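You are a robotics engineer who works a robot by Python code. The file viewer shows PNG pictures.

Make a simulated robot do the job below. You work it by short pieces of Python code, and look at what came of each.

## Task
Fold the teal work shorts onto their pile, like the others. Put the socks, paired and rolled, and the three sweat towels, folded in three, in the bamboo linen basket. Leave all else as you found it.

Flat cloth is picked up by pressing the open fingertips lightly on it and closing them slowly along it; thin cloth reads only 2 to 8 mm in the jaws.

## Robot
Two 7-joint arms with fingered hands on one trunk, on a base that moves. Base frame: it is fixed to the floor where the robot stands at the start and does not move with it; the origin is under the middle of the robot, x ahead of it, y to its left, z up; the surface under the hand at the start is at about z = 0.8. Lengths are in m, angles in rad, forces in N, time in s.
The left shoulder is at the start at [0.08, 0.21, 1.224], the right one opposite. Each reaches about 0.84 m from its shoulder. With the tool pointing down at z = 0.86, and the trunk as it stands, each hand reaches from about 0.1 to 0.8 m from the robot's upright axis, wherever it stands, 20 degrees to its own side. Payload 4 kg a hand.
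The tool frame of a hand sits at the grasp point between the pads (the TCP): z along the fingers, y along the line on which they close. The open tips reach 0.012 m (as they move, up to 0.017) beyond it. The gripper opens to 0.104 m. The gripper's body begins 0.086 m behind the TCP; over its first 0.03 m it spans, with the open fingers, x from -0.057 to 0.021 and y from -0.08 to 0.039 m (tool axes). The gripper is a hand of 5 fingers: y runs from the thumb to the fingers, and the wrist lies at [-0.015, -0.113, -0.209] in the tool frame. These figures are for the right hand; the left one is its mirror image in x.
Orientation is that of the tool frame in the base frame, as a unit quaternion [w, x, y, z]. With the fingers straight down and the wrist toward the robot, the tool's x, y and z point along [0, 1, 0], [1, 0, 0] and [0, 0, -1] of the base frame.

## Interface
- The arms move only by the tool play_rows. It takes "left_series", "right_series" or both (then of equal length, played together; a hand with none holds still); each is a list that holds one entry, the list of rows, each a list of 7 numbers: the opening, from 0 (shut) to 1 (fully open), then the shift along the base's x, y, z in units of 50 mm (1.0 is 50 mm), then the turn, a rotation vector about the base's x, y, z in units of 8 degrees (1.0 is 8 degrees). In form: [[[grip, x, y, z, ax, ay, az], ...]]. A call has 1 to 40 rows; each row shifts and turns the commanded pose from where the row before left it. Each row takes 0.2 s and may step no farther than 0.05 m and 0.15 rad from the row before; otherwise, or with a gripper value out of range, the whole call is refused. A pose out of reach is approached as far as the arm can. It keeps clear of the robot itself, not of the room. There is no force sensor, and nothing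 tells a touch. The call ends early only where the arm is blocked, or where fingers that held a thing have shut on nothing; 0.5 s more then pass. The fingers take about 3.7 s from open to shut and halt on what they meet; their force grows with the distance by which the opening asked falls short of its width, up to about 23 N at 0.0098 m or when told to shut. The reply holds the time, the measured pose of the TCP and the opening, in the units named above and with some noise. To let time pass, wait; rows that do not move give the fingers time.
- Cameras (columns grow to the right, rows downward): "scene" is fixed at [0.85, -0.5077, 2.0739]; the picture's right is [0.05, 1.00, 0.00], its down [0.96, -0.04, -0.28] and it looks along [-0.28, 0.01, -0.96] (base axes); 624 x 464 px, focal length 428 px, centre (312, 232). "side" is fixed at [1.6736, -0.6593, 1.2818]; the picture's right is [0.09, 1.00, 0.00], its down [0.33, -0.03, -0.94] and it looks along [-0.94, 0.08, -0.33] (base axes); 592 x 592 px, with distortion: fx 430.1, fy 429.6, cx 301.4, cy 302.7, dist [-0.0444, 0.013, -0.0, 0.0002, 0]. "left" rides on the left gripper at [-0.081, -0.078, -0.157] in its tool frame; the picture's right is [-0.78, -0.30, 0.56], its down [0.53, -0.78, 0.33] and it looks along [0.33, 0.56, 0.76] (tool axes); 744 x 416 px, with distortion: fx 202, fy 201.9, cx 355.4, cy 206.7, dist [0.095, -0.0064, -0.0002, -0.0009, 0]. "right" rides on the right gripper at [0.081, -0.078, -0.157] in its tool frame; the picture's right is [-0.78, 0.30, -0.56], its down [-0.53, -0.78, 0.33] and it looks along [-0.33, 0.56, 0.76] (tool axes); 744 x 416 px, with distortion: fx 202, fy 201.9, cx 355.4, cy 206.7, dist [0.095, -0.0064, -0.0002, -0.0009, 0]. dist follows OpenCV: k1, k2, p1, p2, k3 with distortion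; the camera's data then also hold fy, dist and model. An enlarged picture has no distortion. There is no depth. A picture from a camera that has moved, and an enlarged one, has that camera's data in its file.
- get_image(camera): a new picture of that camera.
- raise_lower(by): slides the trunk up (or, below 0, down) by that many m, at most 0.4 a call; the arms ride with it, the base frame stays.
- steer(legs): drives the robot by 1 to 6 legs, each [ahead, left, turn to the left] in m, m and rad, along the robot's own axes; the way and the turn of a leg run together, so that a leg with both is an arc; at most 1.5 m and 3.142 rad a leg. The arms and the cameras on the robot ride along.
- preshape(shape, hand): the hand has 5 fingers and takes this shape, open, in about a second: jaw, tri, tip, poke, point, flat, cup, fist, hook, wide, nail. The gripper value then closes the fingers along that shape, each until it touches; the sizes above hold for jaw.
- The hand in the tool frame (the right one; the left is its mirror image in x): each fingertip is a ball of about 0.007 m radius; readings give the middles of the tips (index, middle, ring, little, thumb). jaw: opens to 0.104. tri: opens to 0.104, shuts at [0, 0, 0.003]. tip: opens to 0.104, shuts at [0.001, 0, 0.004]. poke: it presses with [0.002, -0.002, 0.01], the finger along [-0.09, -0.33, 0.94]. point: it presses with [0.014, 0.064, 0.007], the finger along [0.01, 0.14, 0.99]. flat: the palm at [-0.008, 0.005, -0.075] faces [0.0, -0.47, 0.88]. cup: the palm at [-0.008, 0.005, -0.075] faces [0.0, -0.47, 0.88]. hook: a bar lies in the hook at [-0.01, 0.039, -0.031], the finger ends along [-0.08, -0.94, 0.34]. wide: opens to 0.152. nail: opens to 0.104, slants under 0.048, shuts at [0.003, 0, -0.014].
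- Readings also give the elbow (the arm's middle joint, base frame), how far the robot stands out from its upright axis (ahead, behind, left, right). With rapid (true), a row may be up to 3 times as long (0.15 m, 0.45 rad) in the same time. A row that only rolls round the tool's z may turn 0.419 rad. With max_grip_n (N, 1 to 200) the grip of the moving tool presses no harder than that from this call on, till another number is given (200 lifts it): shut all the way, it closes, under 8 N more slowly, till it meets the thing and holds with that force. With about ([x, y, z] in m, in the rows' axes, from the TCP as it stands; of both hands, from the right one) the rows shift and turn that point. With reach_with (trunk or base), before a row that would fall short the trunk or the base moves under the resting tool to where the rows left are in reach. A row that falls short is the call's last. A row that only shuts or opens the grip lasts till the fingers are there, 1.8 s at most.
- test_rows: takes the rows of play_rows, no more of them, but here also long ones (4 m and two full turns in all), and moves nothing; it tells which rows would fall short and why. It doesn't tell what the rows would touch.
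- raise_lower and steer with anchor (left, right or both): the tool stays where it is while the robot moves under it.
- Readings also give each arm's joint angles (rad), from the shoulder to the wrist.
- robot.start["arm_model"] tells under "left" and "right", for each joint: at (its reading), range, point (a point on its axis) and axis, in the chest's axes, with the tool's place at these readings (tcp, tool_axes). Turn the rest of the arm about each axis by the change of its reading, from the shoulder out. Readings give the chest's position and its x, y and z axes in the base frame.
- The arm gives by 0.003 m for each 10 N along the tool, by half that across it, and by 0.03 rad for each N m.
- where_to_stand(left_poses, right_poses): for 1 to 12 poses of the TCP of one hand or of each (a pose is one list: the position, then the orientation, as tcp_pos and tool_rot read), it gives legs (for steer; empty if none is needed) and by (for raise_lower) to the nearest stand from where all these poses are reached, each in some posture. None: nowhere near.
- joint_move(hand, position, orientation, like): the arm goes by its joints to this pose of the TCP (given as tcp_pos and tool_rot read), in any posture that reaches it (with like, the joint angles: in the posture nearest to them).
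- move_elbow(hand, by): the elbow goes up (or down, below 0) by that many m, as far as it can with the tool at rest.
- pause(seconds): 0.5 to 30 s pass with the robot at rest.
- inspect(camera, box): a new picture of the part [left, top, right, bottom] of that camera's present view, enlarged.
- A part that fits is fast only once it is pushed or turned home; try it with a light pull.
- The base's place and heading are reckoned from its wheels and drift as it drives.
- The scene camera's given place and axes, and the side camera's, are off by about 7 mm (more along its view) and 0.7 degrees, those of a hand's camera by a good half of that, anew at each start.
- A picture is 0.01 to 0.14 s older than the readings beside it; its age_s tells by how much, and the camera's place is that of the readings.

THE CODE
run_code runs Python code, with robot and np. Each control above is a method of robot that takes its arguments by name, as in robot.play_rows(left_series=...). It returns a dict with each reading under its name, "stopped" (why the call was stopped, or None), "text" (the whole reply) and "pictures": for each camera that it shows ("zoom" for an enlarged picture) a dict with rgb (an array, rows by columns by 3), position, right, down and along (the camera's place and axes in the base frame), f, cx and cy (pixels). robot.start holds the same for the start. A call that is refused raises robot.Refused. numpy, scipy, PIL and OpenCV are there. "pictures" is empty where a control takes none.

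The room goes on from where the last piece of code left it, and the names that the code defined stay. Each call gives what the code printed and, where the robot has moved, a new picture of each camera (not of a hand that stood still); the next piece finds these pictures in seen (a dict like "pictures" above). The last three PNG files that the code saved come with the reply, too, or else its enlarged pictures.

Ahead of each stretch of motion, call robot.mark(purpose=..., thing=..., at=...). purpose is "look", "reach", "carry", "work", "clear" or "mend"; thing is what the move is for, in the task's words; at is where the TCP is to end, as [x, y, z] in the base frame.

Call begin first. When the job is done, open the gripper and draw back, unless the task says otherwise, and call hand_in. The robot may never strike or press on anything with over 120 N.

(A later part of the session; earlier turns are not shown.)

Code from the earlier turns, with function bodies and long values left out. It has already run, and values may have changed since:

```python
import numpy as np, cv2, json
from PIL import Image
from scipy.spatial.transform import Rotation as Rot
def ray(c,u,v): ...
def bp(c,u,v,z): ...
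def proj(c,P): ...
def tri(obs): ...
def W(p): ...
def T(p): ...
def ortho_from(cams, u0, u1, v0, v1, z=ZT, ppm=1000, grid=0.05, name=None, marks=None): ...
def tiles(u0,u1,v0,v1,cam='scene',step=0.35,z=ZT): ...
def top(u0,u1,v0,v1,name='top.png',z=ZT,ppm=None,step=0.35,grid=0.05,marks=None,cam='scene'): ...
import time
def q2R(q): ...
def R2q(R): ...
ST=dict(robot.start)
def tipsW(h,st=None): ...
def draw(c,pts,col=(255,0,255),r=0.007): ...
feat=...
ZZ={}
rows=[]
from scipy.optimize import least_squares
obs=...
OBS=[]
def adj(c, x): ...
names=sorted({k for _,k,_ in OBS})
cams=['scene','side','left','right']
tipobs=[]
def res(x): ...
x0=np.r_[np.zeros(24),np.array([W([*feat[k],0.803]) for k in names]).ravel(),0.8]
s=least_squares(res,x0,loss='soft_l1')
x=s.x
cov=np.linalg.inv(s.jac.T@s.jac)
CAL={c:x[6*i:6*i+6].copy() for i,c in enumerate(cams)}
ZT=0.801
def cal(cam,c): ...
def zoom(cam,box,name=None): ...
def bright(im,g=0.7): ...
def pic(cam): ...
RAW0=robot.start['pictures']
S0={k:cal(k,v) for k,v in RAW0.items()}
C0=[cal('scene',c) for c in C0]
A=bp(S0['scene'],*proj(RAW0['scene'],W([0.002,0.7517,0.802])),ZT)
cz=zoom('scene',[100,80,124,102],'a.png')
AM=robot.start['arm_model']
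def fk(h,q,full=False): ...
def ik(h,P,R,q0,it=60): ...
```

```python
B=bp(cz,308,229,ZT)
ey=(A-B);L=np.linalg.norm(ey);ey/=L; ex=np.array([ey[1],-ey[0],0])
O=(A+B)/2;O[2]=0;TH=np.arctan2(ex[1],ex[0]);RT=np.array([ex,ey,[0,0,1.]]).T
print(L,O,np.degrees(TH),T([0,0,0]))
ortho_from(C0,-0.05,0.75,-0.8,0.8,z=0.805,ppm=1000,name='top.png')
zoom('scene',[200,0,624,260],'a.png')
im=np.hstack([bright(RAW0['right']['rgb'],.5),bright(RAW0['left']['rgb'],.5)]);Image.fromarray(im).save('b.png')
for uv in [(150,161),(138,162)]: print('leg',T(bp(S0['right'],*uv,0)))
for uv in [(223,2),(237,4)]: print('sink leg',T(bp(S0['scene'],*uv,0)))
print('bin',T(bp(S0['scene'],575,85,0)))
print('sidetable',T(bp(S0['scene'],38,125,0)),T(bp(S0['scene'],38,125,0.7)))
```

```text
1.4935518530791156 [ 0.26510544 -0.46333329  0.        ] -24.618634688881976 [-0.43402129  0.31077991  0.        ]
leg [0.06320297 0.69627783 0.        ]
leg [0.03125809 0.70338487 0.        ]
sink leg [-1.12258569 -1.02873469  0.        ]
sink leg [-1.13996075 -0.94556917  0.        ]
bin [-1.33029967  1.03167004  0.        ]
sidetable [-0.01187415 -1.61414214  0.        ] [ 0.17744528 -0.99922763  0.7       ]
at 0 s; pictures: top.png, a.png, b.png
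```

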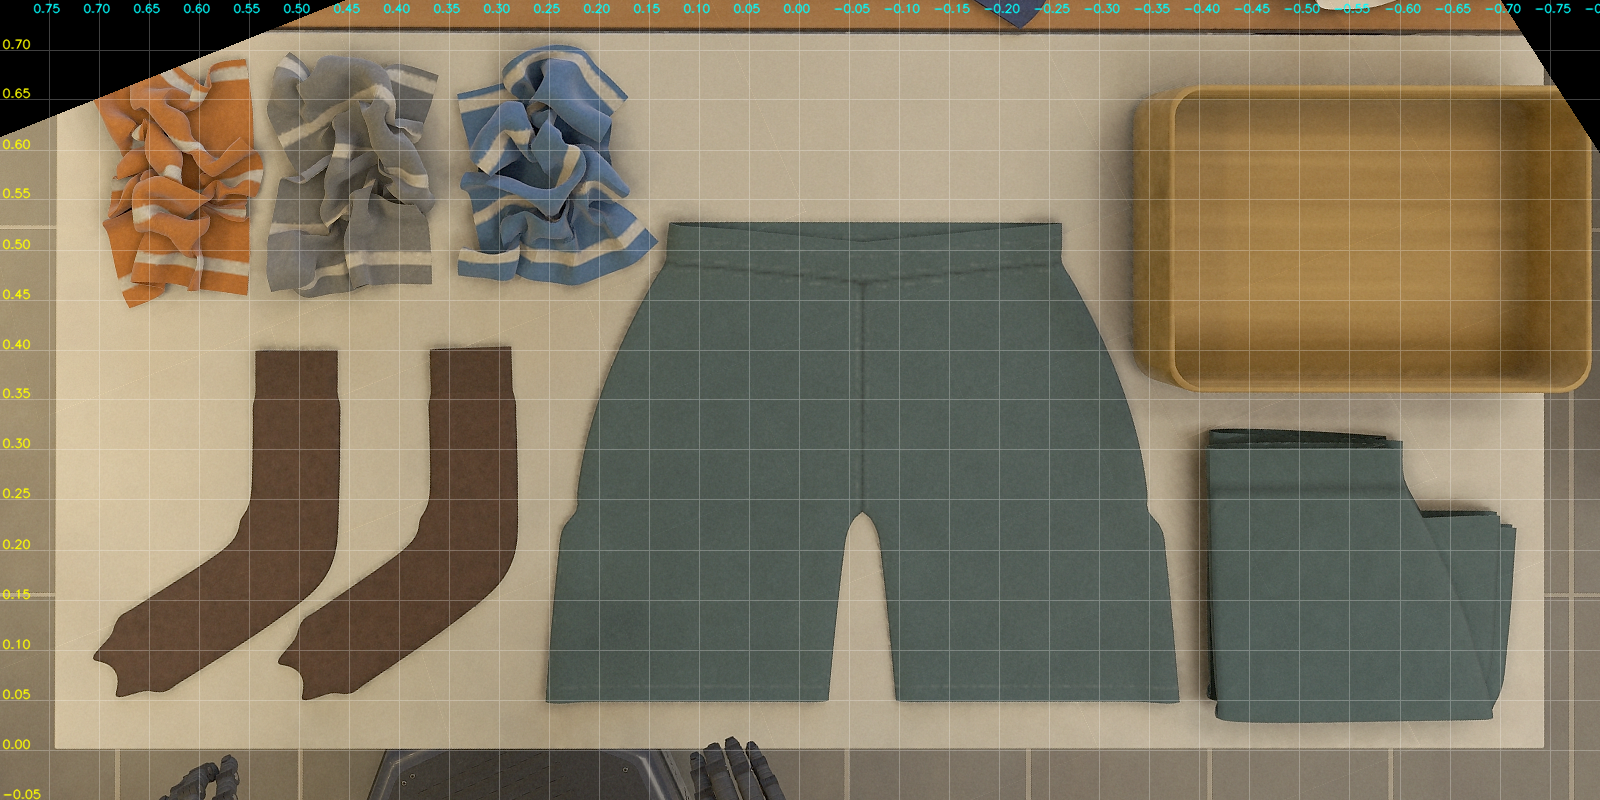

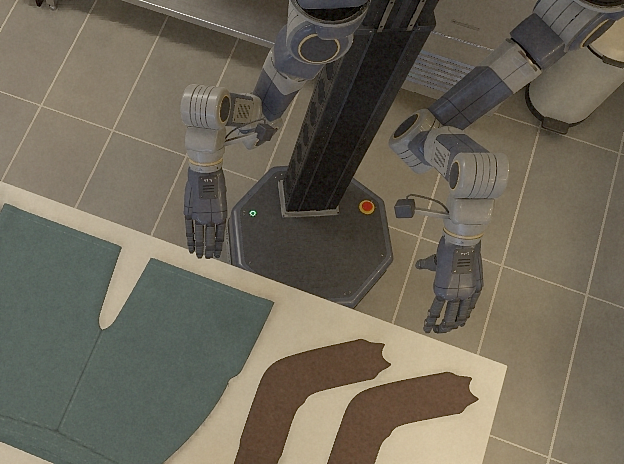

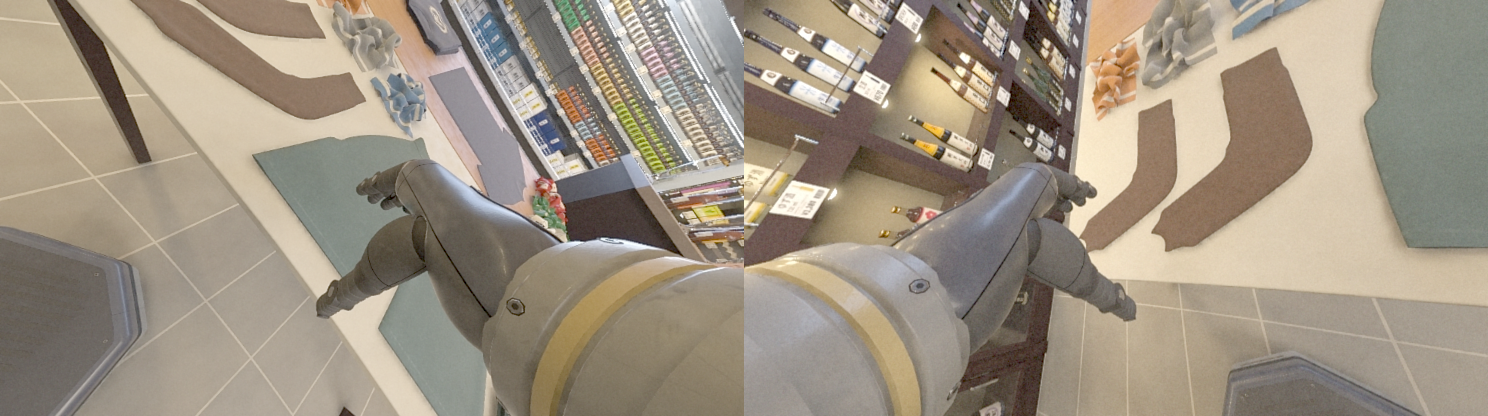

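```python
from scipy.interpolate import PchipInterpolator
rad=np.radians
def Rz(a): return Rot.from_rotvec([0,0,a]).as_matrix()
def Rx(a): return Rot.from_rotvec([a,0,0]).as_matrix()
def Ry(a): return Rot.from_rotvec([0,a,0]).as_matrix()
RD=np.array([[0,1,0],[1,0,0],[0,0,-1.]]).T
def ori(psi,ru=0,rv=0,pitch=0,roll=0):
    # psi: heading of thumb->fingers in the table frame; pitch>0: fingers point toward psi; roll about the closing line; ru, rv about table axes
    return Rx(rad(ru))@Ry(rad(rv))@Rz(rad(psi))@Ry(rad(-pitch))@Rx(rad(roll))@RD
DR=np.eye(3);Dt=np.zeros(3)      # odometry -> true
def o2t(p,R=None):
    q=T(DR@np.asarray(p,float)+Dt)
    return q if R is None else (q,RT.T@DR@R)
def t2o(p,R=None):
    q=DR.T@(W(p)-Dt)
    return q if R is None else (q,DR.T@RT@R)
def pose(h,st=None):
    st=st or ST;return o2t(st[h+'_tcp_pos'],q2R(st[h+'_tool_rot']))
def base(st=None):
    st=st or ST;x,y,a=st['robot x, y, heading'];p,R=o2t([x,y,0],Rz(a));return np.array([p[0],p[1],np.degrees(np.arctan2(R[1,0],R[0,0]))])
def segd(a,b,c,d):
    t=np.linspace(0,1,9)[:,None];P=a+t*(b-a);Q=c+t*(d-c);return np.linalg.norm(P[:,None]-Q[None],axis=2).min()
def links(h,q):
    p,R,pts,_=fk(h,q,True);cam=p+R@np.array([0.081*(1 if h=='right' else -1),-0.078,-0.157])
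    return [(pts[1],pts[3],.055),(pts[3],pts[5],.05),(pts[5],p+R@[0,-0.02,-0.07],.05),(p+R@[0,0,-0.05],p,.025),(cam,cam,.025)]
def solve(b,cz,poses,q0=None):
    out={};Rb=Rz(rad(b[2]));c=np.array([b[0],b[1],cz])
    for h,(p,R) in poses.items():
        out[h]=ik(h,Rb.T@(np.array(p)-c),Rb.T@R,(q0 or {}).get(h,ST[h+'_joint angles']))
    return out
def assess(b,cz,poses,q0=None):
    o=solve(b,cz,poses,q0);r={}
    for h,(q,e) in o.items():
        rg=np.array(AM[h]['range']);m=np.minimum(q-rg[:,0],rg[:,1]-q)
        L=links(h,q)
        r[h]=dict(e=round(e,3),m=round(m.min(),2),j=int(m.argmin()),el=round(q[3],2),ez=round(L[0][1][2]+cz,2))
    if len(o)==2:
        r['gap']=round(min(segd(a,b_,c,d)-r1-r2 for a,b_,r1 in links('left',o['left'][0]) for c,d,r2 in links('right',o['right'][0])),3)
    return r,{h:o[h][0] for h in o}
def show(b,cz,seq,q0=None):
    q=q0
    for ps in seq:
        r,q=assess(b,cz,ps,q);print('  ',{k:(tuple(float(x) for x in v.values()) if k!='gap' else float(v)) for k,v in r.items()})
    return q
print(base(),pose('left')[0],pose('right')[0])
st={'left':([0.495,0.115,0.815],ori(-75,rv=-10)),'right':([0.075,0.235,0.815],ori(80))}
up={'left':([0.495,0.03,0.93],ori(-75,ru=10,rv=-10)),'right':([0.075,0.08,1.0],ori(80,ru=10))}
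up2={'left':([0.495,-0.15,0.93],ori(-75,ru=10,rv=-10)),'right':([0.075,-0.10,1.0],ori(80,ru=10))}
en={'left':([0.495,-0.235,0.84],ori(-75,ru=35,rv=-10)),'right':([0.075,-0.355,0.84],ori(80,ru=30))}
for b in [(-0.22,0.05,-15),(-0.22,0.1,-25),(-0.22,0.0,-25),(-0.25,0.05,-30)]:
    print(b);q=show(b,1.224,[st,up]);b2=(b[0],b[1]-0.18,b[2]);show(b2,1.224,[up2,en],q)
```

```text
[-0.43245694  0.31072675 24.56133891] [0.02632938 0.48960638 1.0233    ] [0.00489369 0.08532816 0.9605    ]
(-0.22, 0.05, -15)
   {'left': (0.0, 0.46, 3.0, 0.49, 1.05), 'right': (0.0, 0.21, 1.0, 1.34, 1.05), 'gap': -0.01}
   {'left': (0.0, 0.62, 5.0, 0.67, 1.08), 'right': (0.043, 0.02, 5.0, 2.01, 1.05), 'gap': -0.007}
   {'left': (0.0, 0.62, 5.0, 0.67, 1.08), 'right': (0.044, 0.02, 5.0, 2.01, 1.04), 'gap': -0.007}
   {'left': (0.151, 0.02, 3.0, 0.05, 1.19), 'right': (0.165, 0.02, 0.0, 1.56, 0.93), 'gap': 0.262}
(-0.22, 0.1, -25)
   {'left': (0.0, 0.7, 5.0, 0.74, 1.02), 'right': (0.0, 0.2, 1.0, 1.37, 1.05), 'gap': -0.019}
   {'left': (0.0, 0.57, 5.0, 0.84, 1.06), 'right': (0.069, 0.02, 5.0, 1.92, 1.09), 'gap': -0.002}
   {'left': (0.0, 0.57, 5.0, 0.84, 1.06), 'right': (0.069, 0.02, 5.0, 1.92, 1.09), 'gap': -0.002}
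   {'left': (0.112, 0.02, 3.0, 0.05, 1.18), 'right': (0.225, 0.02, 0.0, 1.43, 0.96), 'gap': 0.233}
(-0.22, 0.0, -25)
   {'left': (0.0, 0.59, 5.0, 0.71, 1.03), 'right': (0.0, 0.08, 1.0, 1.03, 1.08), 'gap': -0.04}
   {'left': (0.0, 0.42, 5.0, 0.97, 1.05), 'right': (0.0, 0.03, 1.0, 1.78, 1.09), 'gap': -0.046}
   {'left': (0.0, 0.42, 5.0, 0.97, 1.05), 'right': (0.0, 0.08, 5.0, 1.78, 1.07), 'gap': -0.046}
   {'left': (0.0, 0.4, 3.0, 0.43, 1.07), 'right': (0.11, 0.02, 0.0, 1.47, 0.95), 'gap': 0.151}
(-0.25, 0.05, -30)
   {'left': (0.0, 0.57, 3.0, 0.61, 1.04), 'right': (0.0, 0.12, 1.0, 1.04, 1.07), 'gap': -0.03}
   {'left': (0.0, 0.52, 5.0, 0.83, 1.07), 'right': (0.014, 0.02, 5.0, 1.67, 1.06), 'gap': -0.032}
   {'left': (0.0, 0.52, 5.0, 0.83, 1.07), 'right': (0.014, 0.02, 5.0, 1.67, 1.06), 'gap': -0.032}
   {'left': (0.062, 0.02, 3.0, 0.05, 1.14), 'right': (0.191, 0.02, 0.0, 1.3, 0.99), 'gap': 0.2}
at 0 s; pictures: none, as the robot has not moved
```

```python
def bfk(h,Q):
    m=AM[h];N=len(Q);R=np.tile(np.eye(3),(N,1,1));t=np.zeros((N,3));pts=np.zeros((N,7,3));axs=np.zeros((N,7,3))
    for i in range(7):
        p=np.array(m['point'][i]);a=np.array(m['axis'][i]);a=a/np.linalg.norm(a)
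        pts[:,i]=R@p+t;axs[:,i]=R@a
        th=(Q[:,i]-m['at'][i])[:,None,None];K=np.array([[0,-a[2],a[1]],[a[2],0,-a[0]],[-a[1],a[0],0]])
        Ri=np.eye(3)+np.sin(th)*K+(1-np.cos(th))*(K@K)
        t=np.einsum('nij,nj->ni',R,p-Ri@p)+t;R=R@Ri
    return R@np.array(m['tcp'])+t,R@np.array(m['tool_axes']).T,pts,axs
def bik(h,P,R,Q0,it=30):
    Q=np.array(Q0,float).copy();rg=np.array(AM[h]['range']);mid=rg.mean(1);half=(rg[:,1]-rg[:,0])/2
    for i in range(it+1):
        p,r,pts,axs=bfk(h,Q)
        e=np.concatenate([P-p,0.25*Rot.from_matrix(R@r.transpose(0,2,1)).as_rotvec()],1)
        if i==it:break
        J=np.concatenate([np.cross(axs,p[:,None]-pts),0.25*axs],2).transpose(0,2,1)
        Ji=J.transpose(0,2,1)@np.linalg.inv(J@J.transpose(0,2,1)+3e-4*np.eye(6))
        s=(Q-mid)/half;g=-(0.3 if i<it-5 else 0)*s**5
        dq=(Ji@e[...,None])[...,0]+g-(Ji@(J@g[...,None]))[...,0]
        dq*=np.minimum(1,0.35/(1e-9+np.abs(dq).max(1)))[:,None];Q=np.clip(Q+dq,rg[:,0]+.01,rg[:,1]-.01)
    return Q,np.linalg.norm(e,axis=1),p,r,pts
def bRz(a): return Rot.from_rotvec(np.c_[0*a,0*a,rad(a)]).as_matrix()
def bori(psi,ru=0,rv=0,pitch=0,roll=0):
    psi,ru,rv,pitch,roll=np.broadcast_arrays(psi,ru,rv,pitch,roll);z=0*psi
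    f=lambda v:Rot.from_rotvec(rad(np.array(v,float).T)).as_matrix()
    return f([ru,z,z])@f([z,rv,z])@f([z,z,psi])@f([z,-pitch,z])@f([roll,z,z])@RD
def bscore(Bs,cz,poses,Q0=None):
    N=len(Bs);Rb=bRz(Bs[:,2]).transpose(0,2,1);c=np.c_[Bs[:,:2],np.broadcast_to(cz,N)];sc=np.full(N,9.);Qs={};S={}
    for h,(p,R) in poses.items():
        P=np.einsum('nij,nj->ni',Rb,np.broadcast_to(p,(N,3))-c)
        Q,e,pp,r,pts=bik(h,P,Rb@R,Q0[h] if Q0 else np.tile(ST[h+'_joint angles'],(N,1)))
        rg=np.array(AM[h]['range']);m=np.minimum(Q-rg[:,0],rg[:,1]-Q);m[:,3]=np.minimum((Q[:,3]-.3)*.6,rg[3,1]-Q[:,3])
        sc=np.minimum(sc,m.min(1)-20*np.maximum(e-0.002,0));Qs[h]=Q
        t=np.linspace(0,1,6)[None,:,None];cam=pp+r@np.array([0.081*(1 if h=='right' else -1),-0.078,-0.157]);pal=pp+r@np.array([0,-0.01,-0.05])
        X=np.concatenate([pts[:,1,None]+t*(pts[:,3]-pts[:,1])[:,None],pts[:,3,None]+t*(pts[:,5]-pts[:,3])[:,None],pts[:,5,None]+t*(pal-pts[:,5])[:,None],cam[:,None]],1)
        S[h]=X
        sc=np.minimum(sc,5*(X[:,:13,2].min(1)+c[:,2]-0.86))
        sc=np.minimum(sc,5*(np.linalg.norm(X[:,3:,:2]-[-0.07,0],axis=2).min(1)-0.15))
    if len(S)==2:
        gap=np.linalg.norm(S['left'][:,:,None]-S['right'][:,None],axis=3).min((1,2))-0.105
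        sc=np.minimum(sc,5*gap)
    return sc,Qs
def cem(fun,lo,hi,N=500,it=10,seed=0):
    rng=np.random.default_rng(seed);lo=np.array(lo,float);hi=np.array(hi,float);X=rng.uniform(lo,hi,(N,len(lo)))
    for i in range(it):
        s=fun(X);o=np.argsort(-s);E=X[o[:N//10]]
        best=(s[o[0]],X[o[0]].copy())
        X=np.clip(rng.multivariate_normal(E.mean(0),np.cov(E.T)*1.3+np.diag(((hi-lo)*.01)**2),N),lo,hi);X[0]=best[1]
    return best
def foldfun(far,sf,sn,verbose=False):
    near='left' if far=='right' else 'right'
    def f(X):
        bu,bv,th,cz,dv,pf,pn,rvf,rvn,k=X.T;N=len(X);o=np.ones(N)
        B1=np.c_[bu,bv,th];B2=np.c_[bu,bv-dv,th]
        vf=-0.064+dv/2+0*k;vn=-0.064+dv/2+k
        seq=[(B1,[0.495*o,0.11*o,0.815*o],[0.075*o,0.23*o,0.815*o],0,0),(B1,[0.495*o,vf,0.91*o],[0.075*o,vn,0.97*o],10,1),(B2,[0.495*o,-0.235*o,0.84*o],[0.075*o,-0.355*o,0.84*o],30,.5)]
        Q=None;sc=np.full(N,9.)
        for Bs,a,b,ru,w in seq:
            s,Q=bscore(Bs,cz,{far:(np.array(a).T,bori(sf*pf,ru,rvf)),near:(np.array(b).T,bori(sn*pn,ru,rvn*w))},Q);sc=np.minimum(sc,s)
            if verbose:print(s,{h:np.round(Q[h],2) for h in Q})
        return np.minimum(sc,0.3)-0.3*dv+0.001*(pf+pn)+0.002*rvf
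    return f
t0=time.time()
for far,sf,sn in [('left',-1,1),('left',-1,-1),('right',1,-1)]:
    b=cem(foldfun(far,sf,sn),[-.35,-.4,-60,1.15,0,55,55,-15,-25,-.1],[-.14,.5,60,1.4,.26,90,90,0,10,.1],N=300,it=9)
    print(far,sf,sn,round(b[0],3),np.round(b[1],3),time.time()-t0);foldfun(far,sf,sn,True)(b[1][None])
```

```text
left -1 1 0.096 [-1.4900e-01 -1.5800e-01 -3.2770e+00  1.3040e+00  9.1000e-02  6.5285e+01
  8.6424e+01 -1.2055e+01 -2.8090e+00 -3.3000e-02] 6.777493953704834
[-0.00392815] {'left': array([[ 0.29,  0.9 ,  0.6 ,  0.34,  0.32, -1.16, -1.97]]), 'right': array([[ 1.65, -1.05, -1.67,  0.33, -0.79, -0.57, -0.8 ]])}
[0.00389289] {'left': array([[-0.15,  0.75,  0.44,  0.98,  0.21, -1.32, -1.44]]), 'right': array([[ 0.72, -0.4 , -1.36,  2.06,  0.28, -1.49, -1.  ]])}
[0.13837506] {'left': array([[-0.41,  0.88,  0.26,  0.53, -0.24, -0.96, -0.97]]), 'right': array([[-0.21, -0.35,  0.45,  1.6 ,  1.27, -1.68, -1.92]])}
left -1 -1 -0.121 [-1.4800e-01  1.1500e-01 -3.5359e+01  1.3490e+00  2.2000e-01  8.9269e+01
  8.0355e+01 -3.1300e+00 -2.5000e+01 -7.8000e-02] 12.120304107666016
[-0.21824811] {'left': array([[ 0.34,  0.72,  0.7 ,  0.59,  0.2 , -1.31, -1.91]]), 'right': array([[ 1.44, -1.01, -1.22,  0.04,  0.84,  1.52, -0.57]])}
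[-0.19439148] {'left': array([[ 0.11,  0.74,  0.53,  0.92,  0.12, -1.49, -1.51]]), 'right': array([[ 0.29, -0.7 , -1.11,  2.01,  1.99,  1.21, -1.43]])}
[-0.18056061] {'left': array([[ 0.06,  1.02,  0.35,  0.16, -0.23, -1.08, -1.14]]), 'right': array([[ 0.82, -0.48, -0.81,  1.76,  2.85,  1.13, -2.25]])}
right 1 -1 0.321 [-0.173 -0.186 60.     1.243  0.26  89.022 65.031 -4.001 -2.398  0.1  ] 17.044713735580444
[0.25304819] {'right': array([[ 0.88,  0.87, -0.79,  0.75,  1.1 , -1.04, -1.07]]), 'left': array([[-0.32,  0.8 ,  0.12,  0.72,  0.52, -1.75, -1.91]])}
[0.28522501] {'right': array([[ 1.11,  0.81, -0.71,  1.1 ,  1.16, -1.24, -1.05]]), 'left': array([[ 0.11,  0.95, -0.9 ,  1.41,  1.23, -1.72, -1.2 ]])}
[0.26336622] {'right': array([[ 1.14,  0.6 , -0.4 ,  0.86,  1.42, -1.26, -1.65]]), 'left': array([[-0.44,  0.8 , -1.41,  1.55,  0.64, -1.43, -0.38]])}
at 0 s; pictures: none, as the robot has not moved
```

```python
np.set_printoptions(suppress=True,precision=3,linewidth=160)
for thm,dvm in [(80,0.001),(30,0.26),(45,0.2)]:
    b=cem(foldfun('right',1,-1),[-.3,-.5,10,1.15,0,60,60,-15,-20,0],[-.15,.1,thm,1.4,dvm,90,90,0,10,.12],N=300,it=10)
    print(round(b[0],3),np.round(b[1],3));foldfun('right',1,-1,True)(b[1][None])
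```

```text
0.319 [-0.165 -0.208 58.393  1.255  0.001 87.391 62.802 -2.066 -3.32   0.053]
[0.2] {'right': array([[ 0.76,  0.9 , -0.79,  0.63,  1.14, -0.98, -1.04]]), 'left': array([[-0.26,  0.8 ,  0.17,  0.68,  0.47, -1.73, -1.95]])}
[0.174] {'right': array([[ 1.3 ,  0.7 , -0.64,  1.2 ,  1.15, -1.43, -1.18]]), 'left': array([[-0.28,  0.57, -0.61,  1.78,  0.8 , -1.83, -0.91]])}
[0.173] {'right': array([[ 1.52,  0.74, -0.3 ,  0.59,  1.32, -1.71, -1.92]]), 'left': array([[-1.31,  0.95, -1.17,  1.01,  0.59, -1.35,  0.03]])}
0.264 [ -0.15   -0.049  28.951   1.288   0.223  90.     65.363 -10.589 -10.192   0.031]
[0.199] {'right': array([[ 0.4 ,  0.87, -0.97,  0.63,  1.28, -0.85, -1.28]]), 'left': array([[-0.83,  0.  ,  0.96,  1.62,  0.63, -1.74, -1.7 ]])}
[0.293] {'right': array([[ 0.75,  0.8 , -0.93,  1.04,  1.31, -1.08, -1.27]]), 'left': array([[-1.01, -0.06,  0.37,  2.27,  0.39, -1.71, -0.94]])}
[0.197] {'right': array([[ 0.76,  0.67, -0.57,  0.63,  1.62, -1.23, -1.97]]), 'left': array([[-1.14,  0.38, -0.49,  1.4 , -0.07, -1.51, -0.15]])}
0.293 [-0.156 -0.127 44.122  1.264  0.053 85.111 60.794 -2.478 -9.918  0.057]
[0.174] {'right': array([[ 0.61,  0.88, -0.88,  0.68,  1.18, -0.95, -1.04]]), 'left': array([[-0.26,  0.36,  0.32,  1.32,  0.52, -1.83, -1.77]])}
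[0.191] {'right': array([[ 1.14,  0.76, -0.84,  1.17,  1.27, -1.31, -1.15]]), 'left': array([[-0.58,  0.2 , -0.16,  2.12,  0.46, -1.82, -0.95]])}
[0.168] {'right': array([[ 1.31,  0.75, -0.57,  0.59,  1.55, -1.57, -1.88]]), 'left': array([[-1.32,  0.84, -0.95,  0.99,  0.31, -1.4 ,  0.14]])}
at 0 s; pictures: none, as the robot has not moved
```

```python
GW=0.104
CMD={};GR={'left':GW,'right':GW};LOG=[]
def sync(hs=('left','right')):
    for h in hs: CMD[h]=(np.array(ST[h+'_tcp_pos'],float),q2R(ST[h+'_tool_rot']))
def upd(r):
    for k,v in r.items():
        if k!='pictures': ST[k]=v
    LOG.append({k:v for k,v in r.items() if k not in('pictures',)})
def cmd(h): return o2t(*CMD[h])
def status():
    for h in('left','right'):
        p,R=pose(h);pc,Rc=cmd(h)
        print(h,'p',np.round(p,4),'err mm',np.round((p-pc)*1e3,1),'ang',round(np.degrees(Rot.from_matrix(R@Rc.T).magnitude()),1),'w',ST[h+'_grip_width'],'q',ST[h+'_joint angles'])
    print('base',np.round(base(),3),'cz',ST['chest position'][2],'t',ST['clock'],'stopped',ST['stopped'])
def dense(h,keys,start=None):
    p0,R0=start[:2] if start else cmd(h);g0=start[2] if start else GR[h]
    ts=[0];Ps=[p0];Rs=[R0];Gs=[g0]
    for n,p,R,g in keys:
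        ts.append(ts[-1]+n);Ps.append(Ps[-1] if p is None else np.array(p,float));Rs.append(Rs[-1] if R is None else R);Gs.append(Gs[-1] if g is None else g)
    tt=np.arange(1,ts[-1]+1);Rm=Rs[len(Rs)//2]
    rv=np.array([Rot.from_matrix(R@Rm.T).as_rotvec() for R in Rs])
    f=(lambda Y:PchipInterpolator(ts,Y,axis=0)(tt)) if len(ts)>2 else (lambda Y:np.array(Y[0])+np.outer(tt/ts[-1],np.array(Y[1])-Y[0]))
    P=f(np.array(Ps));RV=f(rv);G=np.interp(tt,ts,Gs)
    return [(P[i],Rot.from_rotvec(RV[i]).as_matrix()@Rm,G[i]) for i in range(len(tt))]
def rows_of(h,path):
    p,R=CMD[h];rows=[]
    for P,Rt,g in path:
        P,Rt=t2o(P,Rt);d=P-p;rv=Rot.from_matrix(Rt@R.T).as_rotvec()
        rows.append([float(np.clip(g/GW,0,1)),*map(float,d/0.05),*map(float,rv/rad(8))]);p,R=P,Rt
    return rows,(p,R)
def pad(paths):
    n=max(len(v) for v in paths.values());return {h:v+[v[-1]]*(n-len(v)) for h,v in paths.items()}
def chk(paths):
    for h,v in paths.items():
        r=np.array(rows_of(h,v)[0]);print(h,len(r),'max step',round(np.linalg.norm(r[:,1:4],axis=1).max()*.05,3),round(np.linalg.norm(r[:,4:],axis=1).max()*rad(8),3))
def test(**paths):
    paths=pad(paths);n=len(next(iter(paths.values())))
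    if n>40:
        idx=np.unique(np.round(np.linspace(0,n-1,40)).astype(int));paths={h:[v[i] for i in idx] for h,v in paths.items()}
    r=robot.test_rows(**{h+'_series':[rows_of(h,v)[0]] for h,v in paths.items()});print(r['text'][:900]);return r
def play(quiet=False,kw={},**paths):
    paths=pad(paths);n=len(next(iter(paths.values())))
    for i in range(0,n,40):
        args={};end={}
        for h,v in paths.items(): rows,end[h]=rows_of(h,v[i:i+40]);args[h+'_series']=[rows]
        r=robot.play_rows(**args,**kw);upd(r)
        for h,v in paths.items(): CMD[h]=end[h];GR[h]=v[i:i+40][-1][2]
        if r['stopped']:
            print('STOPPED',r['stopped'],r['text'][:600]);sync(paths.keys());status();raise RuntimeError('stopped')
    if not quiet: status()
    return r
def mark(purpose,thing,p): robot.mark(purpose=purpose,thing=thing,at=[float(x) for x in t2o(p)])
def leg_to(b):
    b0=base();dth=rad(b[2]-b0[2]);d=Rz(-rad(b0[2])-dth/2)[:2,:2]@(np.array(b[:2])-b0[:2])
    if abs(dth)>1e-4:d*=dth/2/np.sin(dth/2)
    return [float(d[0]),float(d[1]),float(dth)]
def drive(b,**kw):
    r=robot.steer(legs=[leg_to(b)],**kw);upd(r);sync();status();return r
sync()
for cz_ in(1.224,1.255):
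    X=np.array([[-0.17,-0.205,56,cz_,0,87,63,-3,-3,0.053]]);foldfun('right',1,-1,True)(X)
mark('reach','teal work shorts',[0.075,0.23,0.82])
r=drive([-0.17,-0.205,56]);print(r['text'])
```

```text
[0.192] {'right': array([[ 0.73,  0.94, -0.81,  0.69,  1.12, -1.01, -0.97]]), 'left': array([[-0.2 ,  0.77,  0.09,  0.83,  0.55, -1.82, -1.86]])}
[0.278] {'right': array([[ 1.28,  0.78, -0.71,  1.23,  1.21, -1.42, -1.1 ]]), 'left': array([[-0.05,  0.8 , -0.92,  1.81,  1.05, -1.73, -0.69]])}
[0.024] {'right': array([[ 1.5 ,  0.73, -0.36,  0.72,  1.38, -1.71, -1.81]]), 'left': array([[-1.26,  1.07, -1.29,  1.04,  0.74, -1.38,  0.1 ]])}
[0.171] {'right': array([[ 0.69,  0.93, -0.8 ,  0.58,  1.16, -0.95, -1.06]]), 'left': array([[-0.23,  0.77,  0.17,  0.74,  0.48, -1.74, -1.93]])}
[0.173] {'right': array([[ 1.26,  0.72, -0.68,  1.18,  1.18, -1.39, -1.17]]), 'left': array([[-0.26,  0.57, -0.62,  1.79,  0.8 , -1.83, -0.89]])}
[0.129] {'right': array([[ 1.48,  0.75, -0.35,  0.58,  1.37, -1.67, -1.92]]), 'left': array([[-1.3 ,  0.96, -1.15,  0.97,  0.59, -1.35,  0.03]])}
left p [0.127 0.195 1.023] err mm [0. 0. 0.] ang 0.0 w 0.1037 q [-1.047, 0.841, 0.56, 1.677, -0.719, -1.709, 0.155]
right p [ 0.323 -0.159  0.961] err mm [0. 0. 0.] ang 0.0 w 0.1037 q [1.73, 0.288, -0.752, 2.236, 0.757, -1.897, -0.504]
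base [-0.164 -0.202 56.59 ] cz 1.2243 t 3.6 stopped None
clock: 3.6
left_tcp_pos: [0.4617, -0.3386, 1.0231]
left_tool_rot: [0.0, 0.485, 0.875, -0.001]
left_grip_width: 0.1037
left_shape: jaw
left_fingertips: [[-0.0063, 0.0573, 0.0037], [0.0109, 0.0589, 0.0032], [0.0272, 0.0596, -0.0001], [0.0433, 0.0566, -0.0194], [-0.0002, -0.0587, 0.0019]]
left_joint angles: [-1.047, 0.841, 0.56, 1.677, -0.719, -1.709, 0.155]
left_elbow: [0.168, -0.465, 1.012]
right_tcp_pos: [0.4926, -0.7423, 0.9612]
right_tool_rot: [-0.001, 0.484, 0.875, -0.001]
right_grip_width: 0.1037
right_shape: jaw
right_fingertips: [[0.0059, 0.0581, 0.0036], [-0.0114, 0.0592, 0.0041], [-0.0278, 0.0588, -0.0006], [-0.0428, 0.0571, -0.0191], [0.0002, -0.0594, 0.0017]]
right_joint angles: [1.73, 0.288, -0.752, 2.236, 0.757, -1.897, -0.504]
right_elbow: [0.223, -0.783, 0.933]
trunk travel left (down, up): [-0.599, 0.241]
robot x, y, heading: [0.0322, -0.5783, 0.558]
stands out: [0.57, 0.27, 0.3, 0.45]
chest position: [0.0312, -0.576, 1.2243]
chest axes: [[0.8481, 0.5299, -0.0017], [-0.5299, 0.8481, 0.0004], [0.0017, 0.0005, 1.0]]
at 4 s; pictures: scene, right, left, side
```

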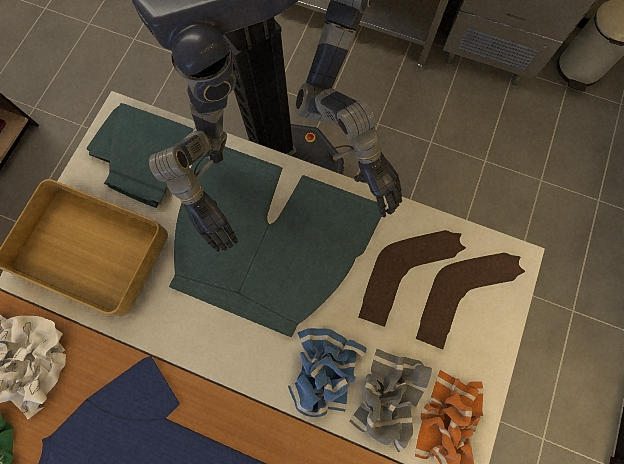

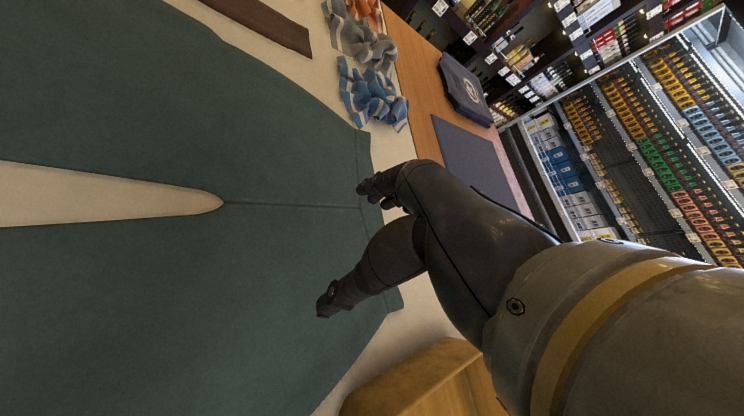

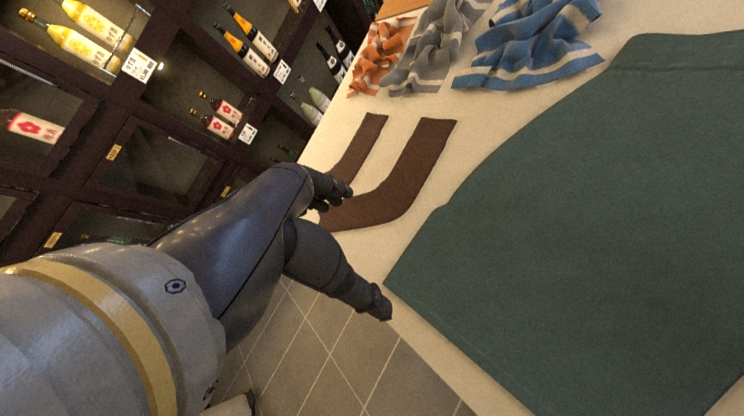

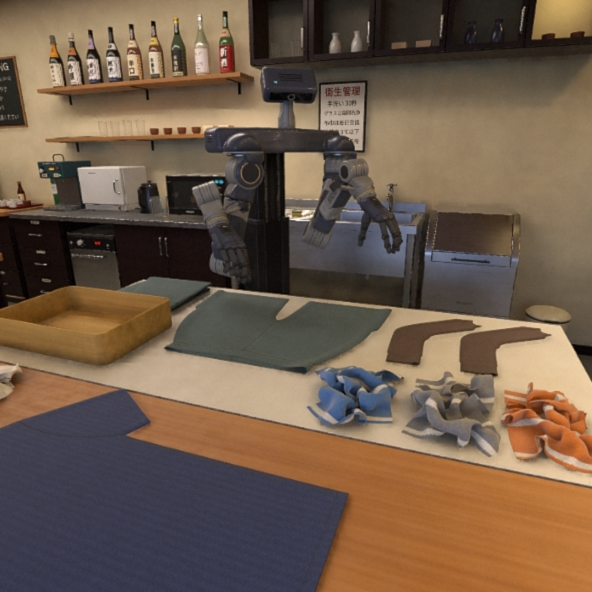

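```python
def cal(cam,c):
    c=adj(c,CAL[cam])
    if cam in('left','right'):
        c['position']=DR@c['position']+Dt
        for k in('right','down','along'):c[k]=DR@c[k]
    return c
def tipsT(h,st=None):
    st=st or ST;p,R=pose(h,st);return p+np.array(st[h+'_fingertips'])@R.T
def overlay(cA,cB,u0,u1,v0,v1,z=0.805,ppm=1000):
    a=ortho_from(cA,u0,u1,v0,v1,z,ppm,0);b=bright(ortho_from(cB,u0,u1,v0,v1,z,ppm,0))
    e=cv2.Canny(cv2.GaussianBlur(a,(0,0),1.2),30,70);b[e>0]=(255,0,255);return b
def handview(name='hv.png',s=45):
    ims=[]
    for cam in ['scene','side']:
        for h in ['left','right']:
            tp=[W(p) for p in tipsT(h)];q=proj(S0[cam],tp).mean(0);hh,ww=S0[cam]['rgb'].shape[:2]
            q=np.clip(q,s,[ww-s,hh-s])
            c=zoom(cam,[q[0]-s,q[1]-s,q[0]+s,q[1]+s]);im=draw(c,tp);hh,ww=im.shape[:2];ims.append(im[hh//2-min(hh,ww)//2:hh//2+min(hh,ww)//2,ww//2-min(hh,ww)//2:ww//2+min(hh,ww)//2])
    Image.fromarray(np.hstack([cv2.resize(i,(464,464)) for i in ims])).save(name)
cl=pic('left');cr=pic('right')
Image.fromarray(np.hstack([overlay(C0,[c],-0.05,0.6,-0.35,0.45,ppm=1100) for c in(cl,cr)])).save('a.png')
handview()
```

```text
at 4 s; pictures: a.png, hv.png
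```

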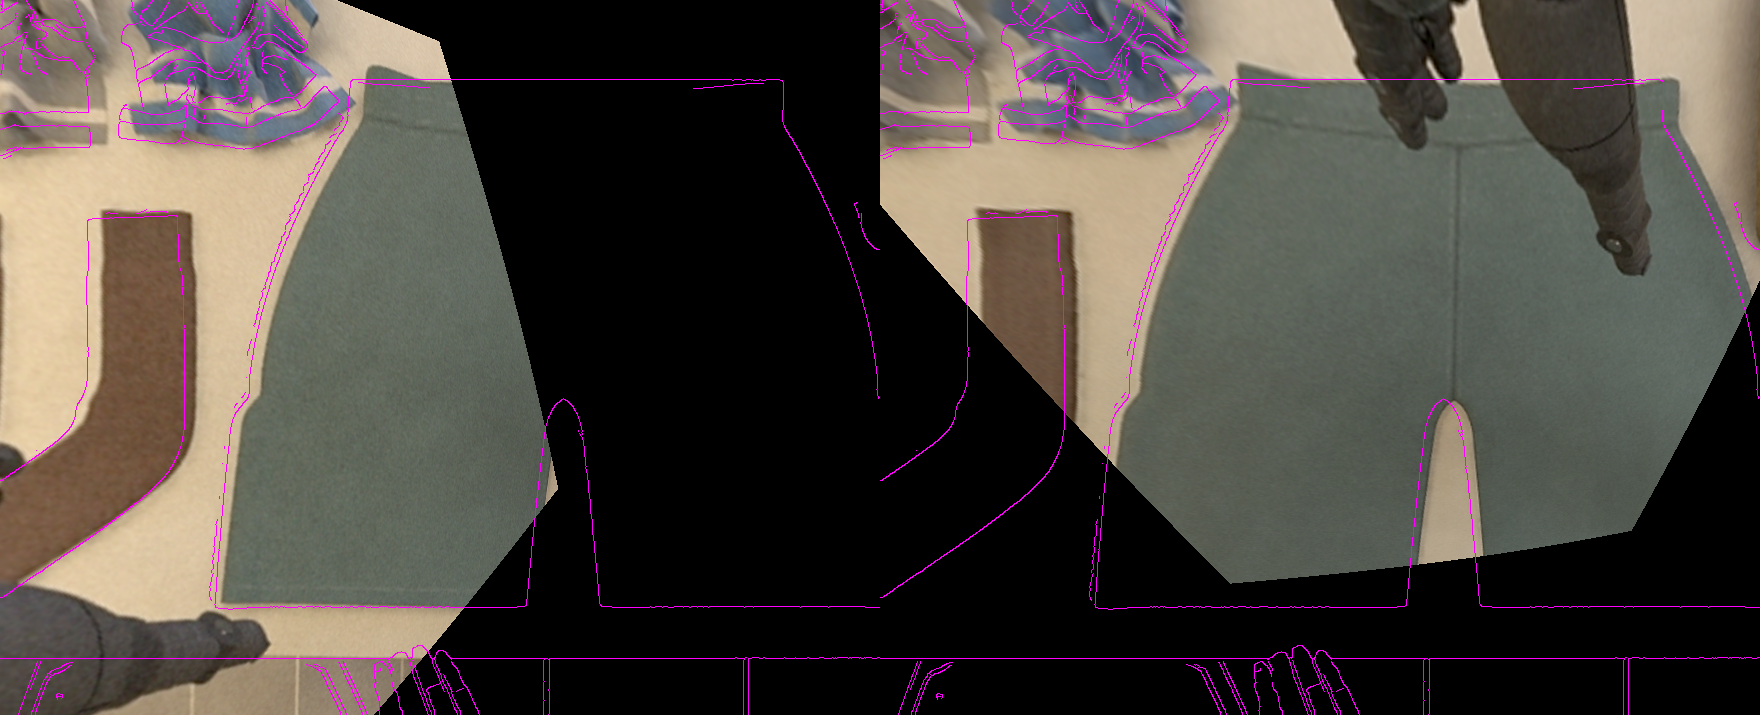

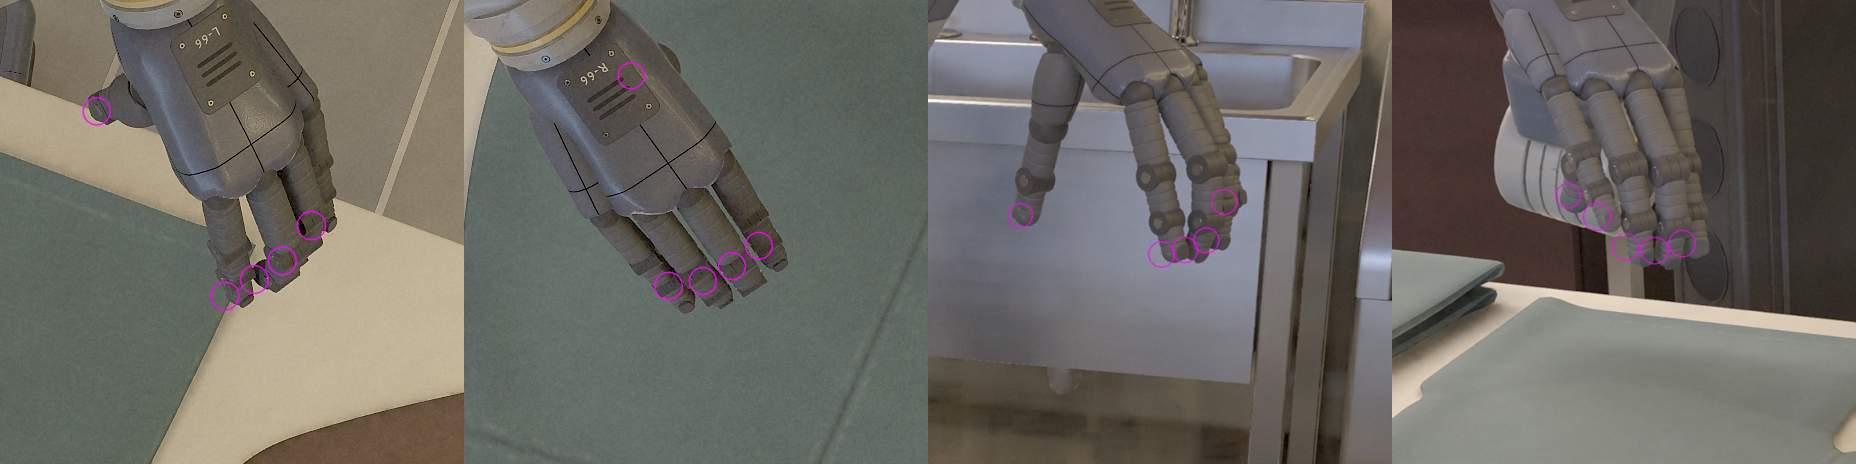

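```python
def shiftD(du,dv,dth=0,about=(0,0)):
    global DR,Dt
    c=W([about[0],about[1],0]);R=Rz(dth);DR=R@DR;Dt=R@(Dt-c)+c+RT@np.array([du,dv,0])
shiftD(0.0005,0.006,0.013,(0.05,0))
print(base())
def foldpaths(pl0=-80,pl1=-92,rul=30,rur=25):
    Lk=[(6,[0.072,0.222,0.87],ori(pl0),0.05),(2,[0.072,0.222,0.815],None,None),(2,[0.072,0.195,0.815],None,0.05),
        (4,[0.072,0.12,0.92],ori(pl0,5),None),(5,[0.075,-0.06,0.97],ori(-85,15),None),(5,[0.075,-0.24,0.92],ori(pl1,25),None),(4,[0.072,-0.345,0.835],ori(pl1,rul),None)]
    Rk=[(6,[0.493,0.099,0.87],ori(88),0.05),(2,[0.493,0.099,0.815],None,None),(2,[0.493,0.075,0.815],None,0.05),
        (4,[0.493,0.03,0.89],ori(88,5),None),(5,[0.493,-0.07,0.925],ori(88,12),None),(5,[0.493,-0.17,0.89],ori(88,20),None),(4,[0.493,-0.225,0.835],ori(88,rur),None)]
    return dense('left',Lk),dense('right',Rk)
a,b=foldpaths();r=test(left=a,right=b);print(r.keys())
def sim(paths,b=None,cz=None,step=3):
    paths=pad(paths);b=base() if b is None else b;cz=cz or ST['chest position'][2];q=None
    n=len(next(iter(paths.values())))
    for i in range(n):
        r,q=assess(b,cz,{h:v[i][:2] for h,v in paths.items()},q)
        if i%step==step-1 or i==n-1:print(i,{k:(tuple(float(x) for x in v.values()) if k!='gap' else float(v)) for k,v in r.items()})
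sim(dict(left=a,right=b))
```

```text
[-0.161 -0.198 57.335]
left hand would fall short: row 23, 24, 25 (row 23: the arm would meet the other arm; short by 0.028 m and 0.035 rad; no clear posture reaches the last pose from here; it does with the base 0.1 m ahead and 0.0 to the left; it does with the tool turned by [0.175, -0.454, -0.192] rad about the base axes; with reach_with the robot looks for a place from which the rows are in reach)
right hand would fall short: row 24 (row 24: the arm would meet the other arm; short by 0.011 m and 0.017 rad; another posture of the arm reaches the last pose; with reach_with the robot looks for a place from which the rows are in reach)
left fingertips at the last pose, as now bent (base frame): [[0.151, -0.852, 0.804], [0.166, -0.86, 0.803], [0.18, -0.87, 0.805], [0.19, -0.883, 0.823], [0.203, -0.765, 0.863]]
right fingertips at the last pose, as now bent (base frame): [[0.63, -0.833, 0.857], [0.646, -0.839, 0
dict_keys(['stopped', 'text', 'left hand would fall short', 'right hand would fall short', 'left fingertips at the last pose, as now bent (base frame)', 'right fingertips at the last pose, as now bent (base frame)', 'pictures'])
2 {'left': (0.0, 0.02, 5.0, 1.32, 0.99), 'right': (0.0, 0.58, 5.0, 1.44, 1.0), 'gap': 0.302}
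5 {'left': (0.0, 0.08, 5.0, 0.86, 1.02), 'right': (0.0, 0.8, 5.0, 0.89, 1.04), 'gap': 0.31}
8 {'left': (0.0, 0.24, 5.0, 0.78, 1.02), 'right': (0.0, 0.76, 3.0, 0.79, 1.02), 'gap': 0.31}
11 {'left': (0.0, 0.22, 5.0, 1.11, 1.01), 'right': (0.0, 0.79, 5.0, 0.97, 1.02), 'gap': 0.31}
14 {'left': (0.0, 0.27, 5.0, 1.46, 1.05), 'right': (0.0, 0.66, 5.0, 1.15, 1.01), 'gap': 0.29}
17 {'left': (0.0, 0.42, 5.0, 1.64, 1.1), 'right': (0.0, 0.54, 5.0, 1.24, 1.01), 'gap': 0.172}
20 {'left': (0.0, 0.53, 5.0, 1.59, 1.14), 'right': (0.0, 0.42, 0.0, 1.22, 0.99), 'gap': 0.05}
23 {'left': (0.0, 0.6, 5.0, 1.33, 1.15), 'right': (0.0, 0.34, 0.0, 1.09, 0.99), 'gap': -0.06}
26 {'left': (0.0, 0.68, 5.0, 0.98, 1.13), 'right': (0.0, 0.3, 5.0, 0.88, 0.99), 'gap': -0.057}
27 {'left': (0.0, 0.59, 0.0, 0.83, 1.12), 'right': (0.0, 0.3, 5.0, 0.78, 0.99), 'gap': -0.039}
at 4 s; pictures: scene, side
```

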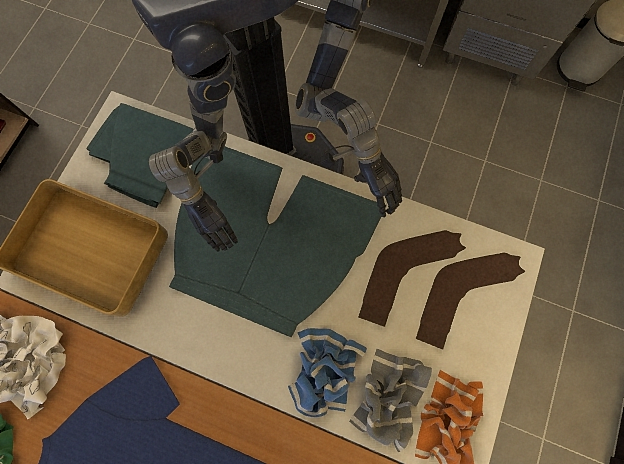

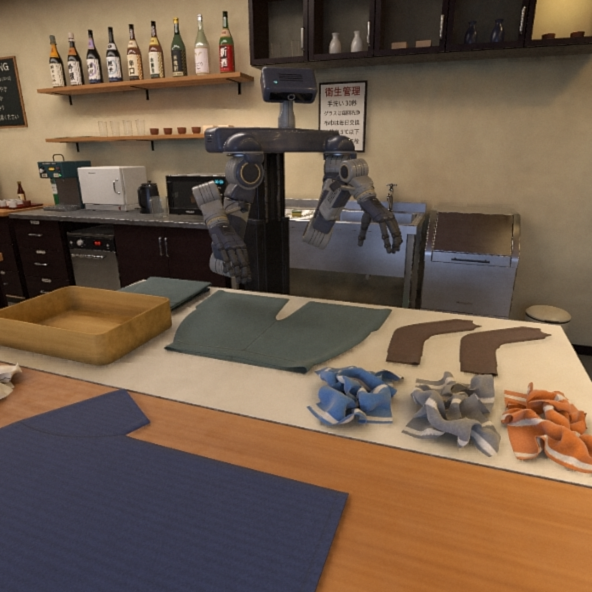

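```python
b1=base();b2=b1+[0,-0.19,0]
sL=(np.array([0.075,-0.12,0.98]),ori(-85,12),0);sR=(np.array([0.493,-0.165,0.89]),ori(88,12),0)
a=dense('left',[(5,[0.075,-0.25,0.92],ori(-92,25),None),(4,[0.072,-0.33,0.835],ori(-92,30),None),(4,[0.072,-0.37,0.89],None,None)],sL)
b=dense('right',[(5,[0.493,-0.19,0.87],ori(88,20),None),(4,[0.493,-0.21,0.835],ori(88,25),None),(4,[0.493,-0.24,0.89],None,None)],sR)
sim(dict(left=a,right=b),b2)
mark('reach','teal work shorts',[0.07,0.221,0.82])
a=dense('left',[(7,[0.082,0.215,0.905],ori(-40),0.07),(7,[0.070,0.221,0.845],ori(-80),0.05)])
b=dense('right',[(7,[0.44,0.0,0.91],ori(78),0.07),(7,[0.493,0.097,0.845],ori(88),0.05)])
chk(dict(left=a,right=b));r=test(left=a,right=b)
if 'short' not in r['text']:
    play(left=a,right=b);print(ST['left_fingertips'],ST['right_fingertips'])
```

```text
2 {'left': (0.0, 0.22, 5.0, 1.59, 1.07), 'right': (0.0, 0.68, 0.0, 1.11, 0.99), 'gap': 0.161}
5 {'left': (0.0, 0.44, 5.0, 1.53, 1.09), 'right': (0.0, 0.65, 0.0, 1.06, 0.98), 'gap': 0.079}
8 {'left': (0.0, 0.59, 5.0, 1.39, 1.08), 'right': (0.0, 0.65, 0.0, 0.97, 0.97), 'gap': 0.027}
11 {'left': (0.0, 0.56, 5.0, 1.38, 1.1), 'right': (0.0, 0.6, 0.0, 1.06, 0.97), 'gap': -0.012}
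12 {'left': (0.0, 0.52, 5.0, 1.4, 1.12), 'right': (0.0, 0.56, 5.0, 1.12, 0.98), 'gap': -0.024}
left 14 max step 0.022 0.308
right 14 max step 0.033 0.063
every row is in reach
left fingertips at the last pose, as now bent (base frame): [[0.398, -0.353, 0.843], [0.414, -0.359, 0.842], [0.431, -0.364, 0.846], [0.446, -0.365, 0.865], [0.435, -0.242, 0.844]]
right fingertips at the last pose, as now bent (base frame): [[0.77, -0.538, 0.842], [0.785, -0.545, 0.841], [0.8, -0.553, 0.845], [0.813, -0.561, 0.864], [0.721, -0.645, 0.843]]
Traceback (most recent call last):
  File "code16", line 12, in <module>
    play(left=a,right=b);print(ST['left_fingertips'],ST['right_fingertips'])
    ~~~~^^^^^^^^^^^^^^^^
  File "code13", line 47, in play
    r=robot.play_rows(**args,**kw);upd(r)
Refused: row 1 steps farther than a row can; nothing moved
at 4 s; pictures: scene, side
```

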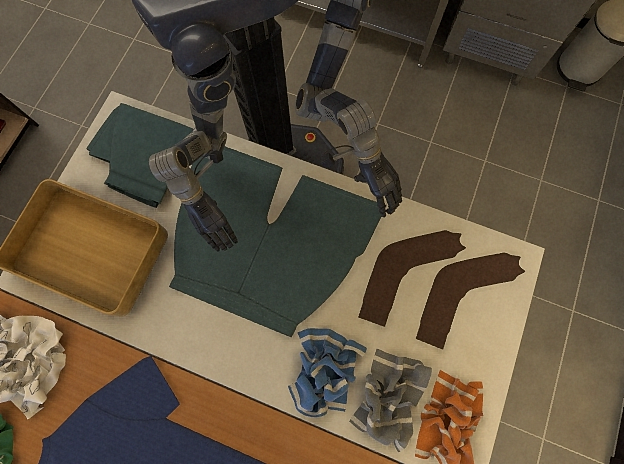

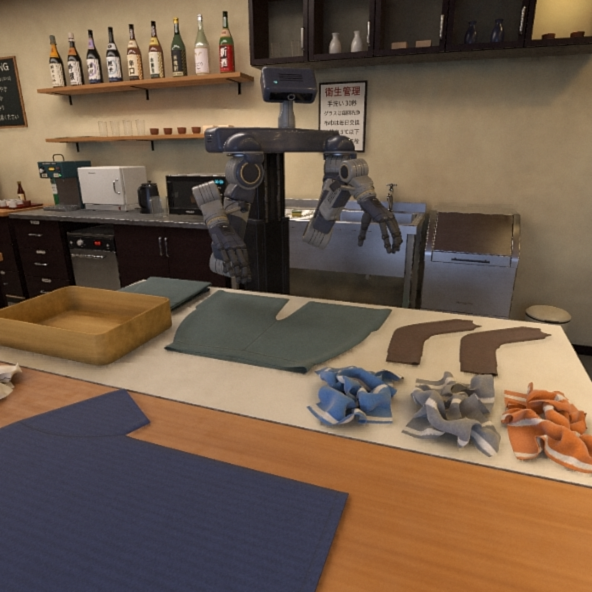

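```python
def fit(paths,vmax=0.046,wmax=0.142):
    paths=pad(paths);full={h:[(*cmd(h),GR[h])]+v for h,v in paths.items()};n=len(next(iter(paths.values())))
    need=np.ones(n)
    for v in full.values():
        for i in range(n):
            need[i]=max(need[i],np.linalg.norm(v[i+1][0]-v[i][0])/vmax,Rot.from_matrix(v[i+1][1]@v[i][1].T).magnitude()/wmax)
    if need.max()<=1.0: return paths
    s=np.r_[0,np.cumsum(need)];m=int(np.ceil(s[-1]-1e-6));tt=np.interp(np.linspace(0,s[-1],m+1)[1:],s,np.arange(n+1));out={}
    for h,v in full.items():
        o=[]
        for t in tt:
            i=min(int(t),n-1);f=t-i;a,b=v[i],v[i+1]
            o.append((a[0]+f*(b[0]-a[0]),Rot.from_rotvec(f*Rot.from_matrix(b[1]@a[1].T).as_rotvec()).as_matrix()@a[1],a[2]+f*(b[2]-a[2])))
        out[h]=o
    return out
def reach_ok(paths):
    paths=pad(paths);n=len(next(iter(paths.values())))
    if n>40:
        idx=np.unique(np.round(np.linspace(0,n-1,40)).astype(int));paths={h:[v[i] for i in idx] for h,v in paths.items()}
    r=robot.test_rows(**{h+'_series':[rows_of(h,v)[0]] for h,v in paths.items()})
    ok='every row is in reach' in r['text']
    if not ok:print(r['text'][:1000])
    return ok
def go(L=None,R=None,quiet=False,kw={},check=True):
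    paths={}
    if L:paths['left']=dense('left',L)
    if R:paths['right']=dense('right',R)
    paths=fit(paths)
    if check and not reach_ok(paths): raise RuntimeError('out of reach; nothing moved')
    return play(quiet=quiet,kw=kw,**paths)
go(L=[(10,[0.085,0.212,0.92],ori(-11),0.075),(10,[0.070,0.221,0.845],ori(-80),0.05)],
   R=[(10,[0.43,0.0,0.91],ori(76),0.075),(10,[0.493,0.097,0.845],ori(88),0.05)])
print(ST['left_fingertips'],ST['right_fingertips'])
handview()
```

```text
left p [0.07  0.22  0.845] err mm [-0.  -1.1  0.3] ang 0.3 w 0.0501 q [-0.278, 0.827, 0.11, 0.848, 0.49, -2.021, -2.042]
right p [0.493 0.097 0.845] err mm [ 0.  -0.2  0.3] ang 0.3 w 0.0504 q [0.829, 0.895, -0.714, 0.876, 1.033, -1.201, -0.916]
base [-0.161 -0.198 57.335] cz 1.2234 t 8.8 stopped None
[[-0.0063, 0.0322, 0.0039], [0.0109, 0.0322, 0.0043], [0.0272, 0.0328, -0.0002], [0.0433, 0.0351, -0.0125], [-0.0001, -0.0329, 0.0034]] [[0.0067, 0.0329, 0.0036], [-0.0109, 0.0321, 0.0044], [-0.0273, 0.0335, 0.0], [-0.0426, 0.0348, -0.0118], [0.0005, -0.0332, 0.0021]]
at 9 s; pictures: scene, right, left, side, hv.png
```

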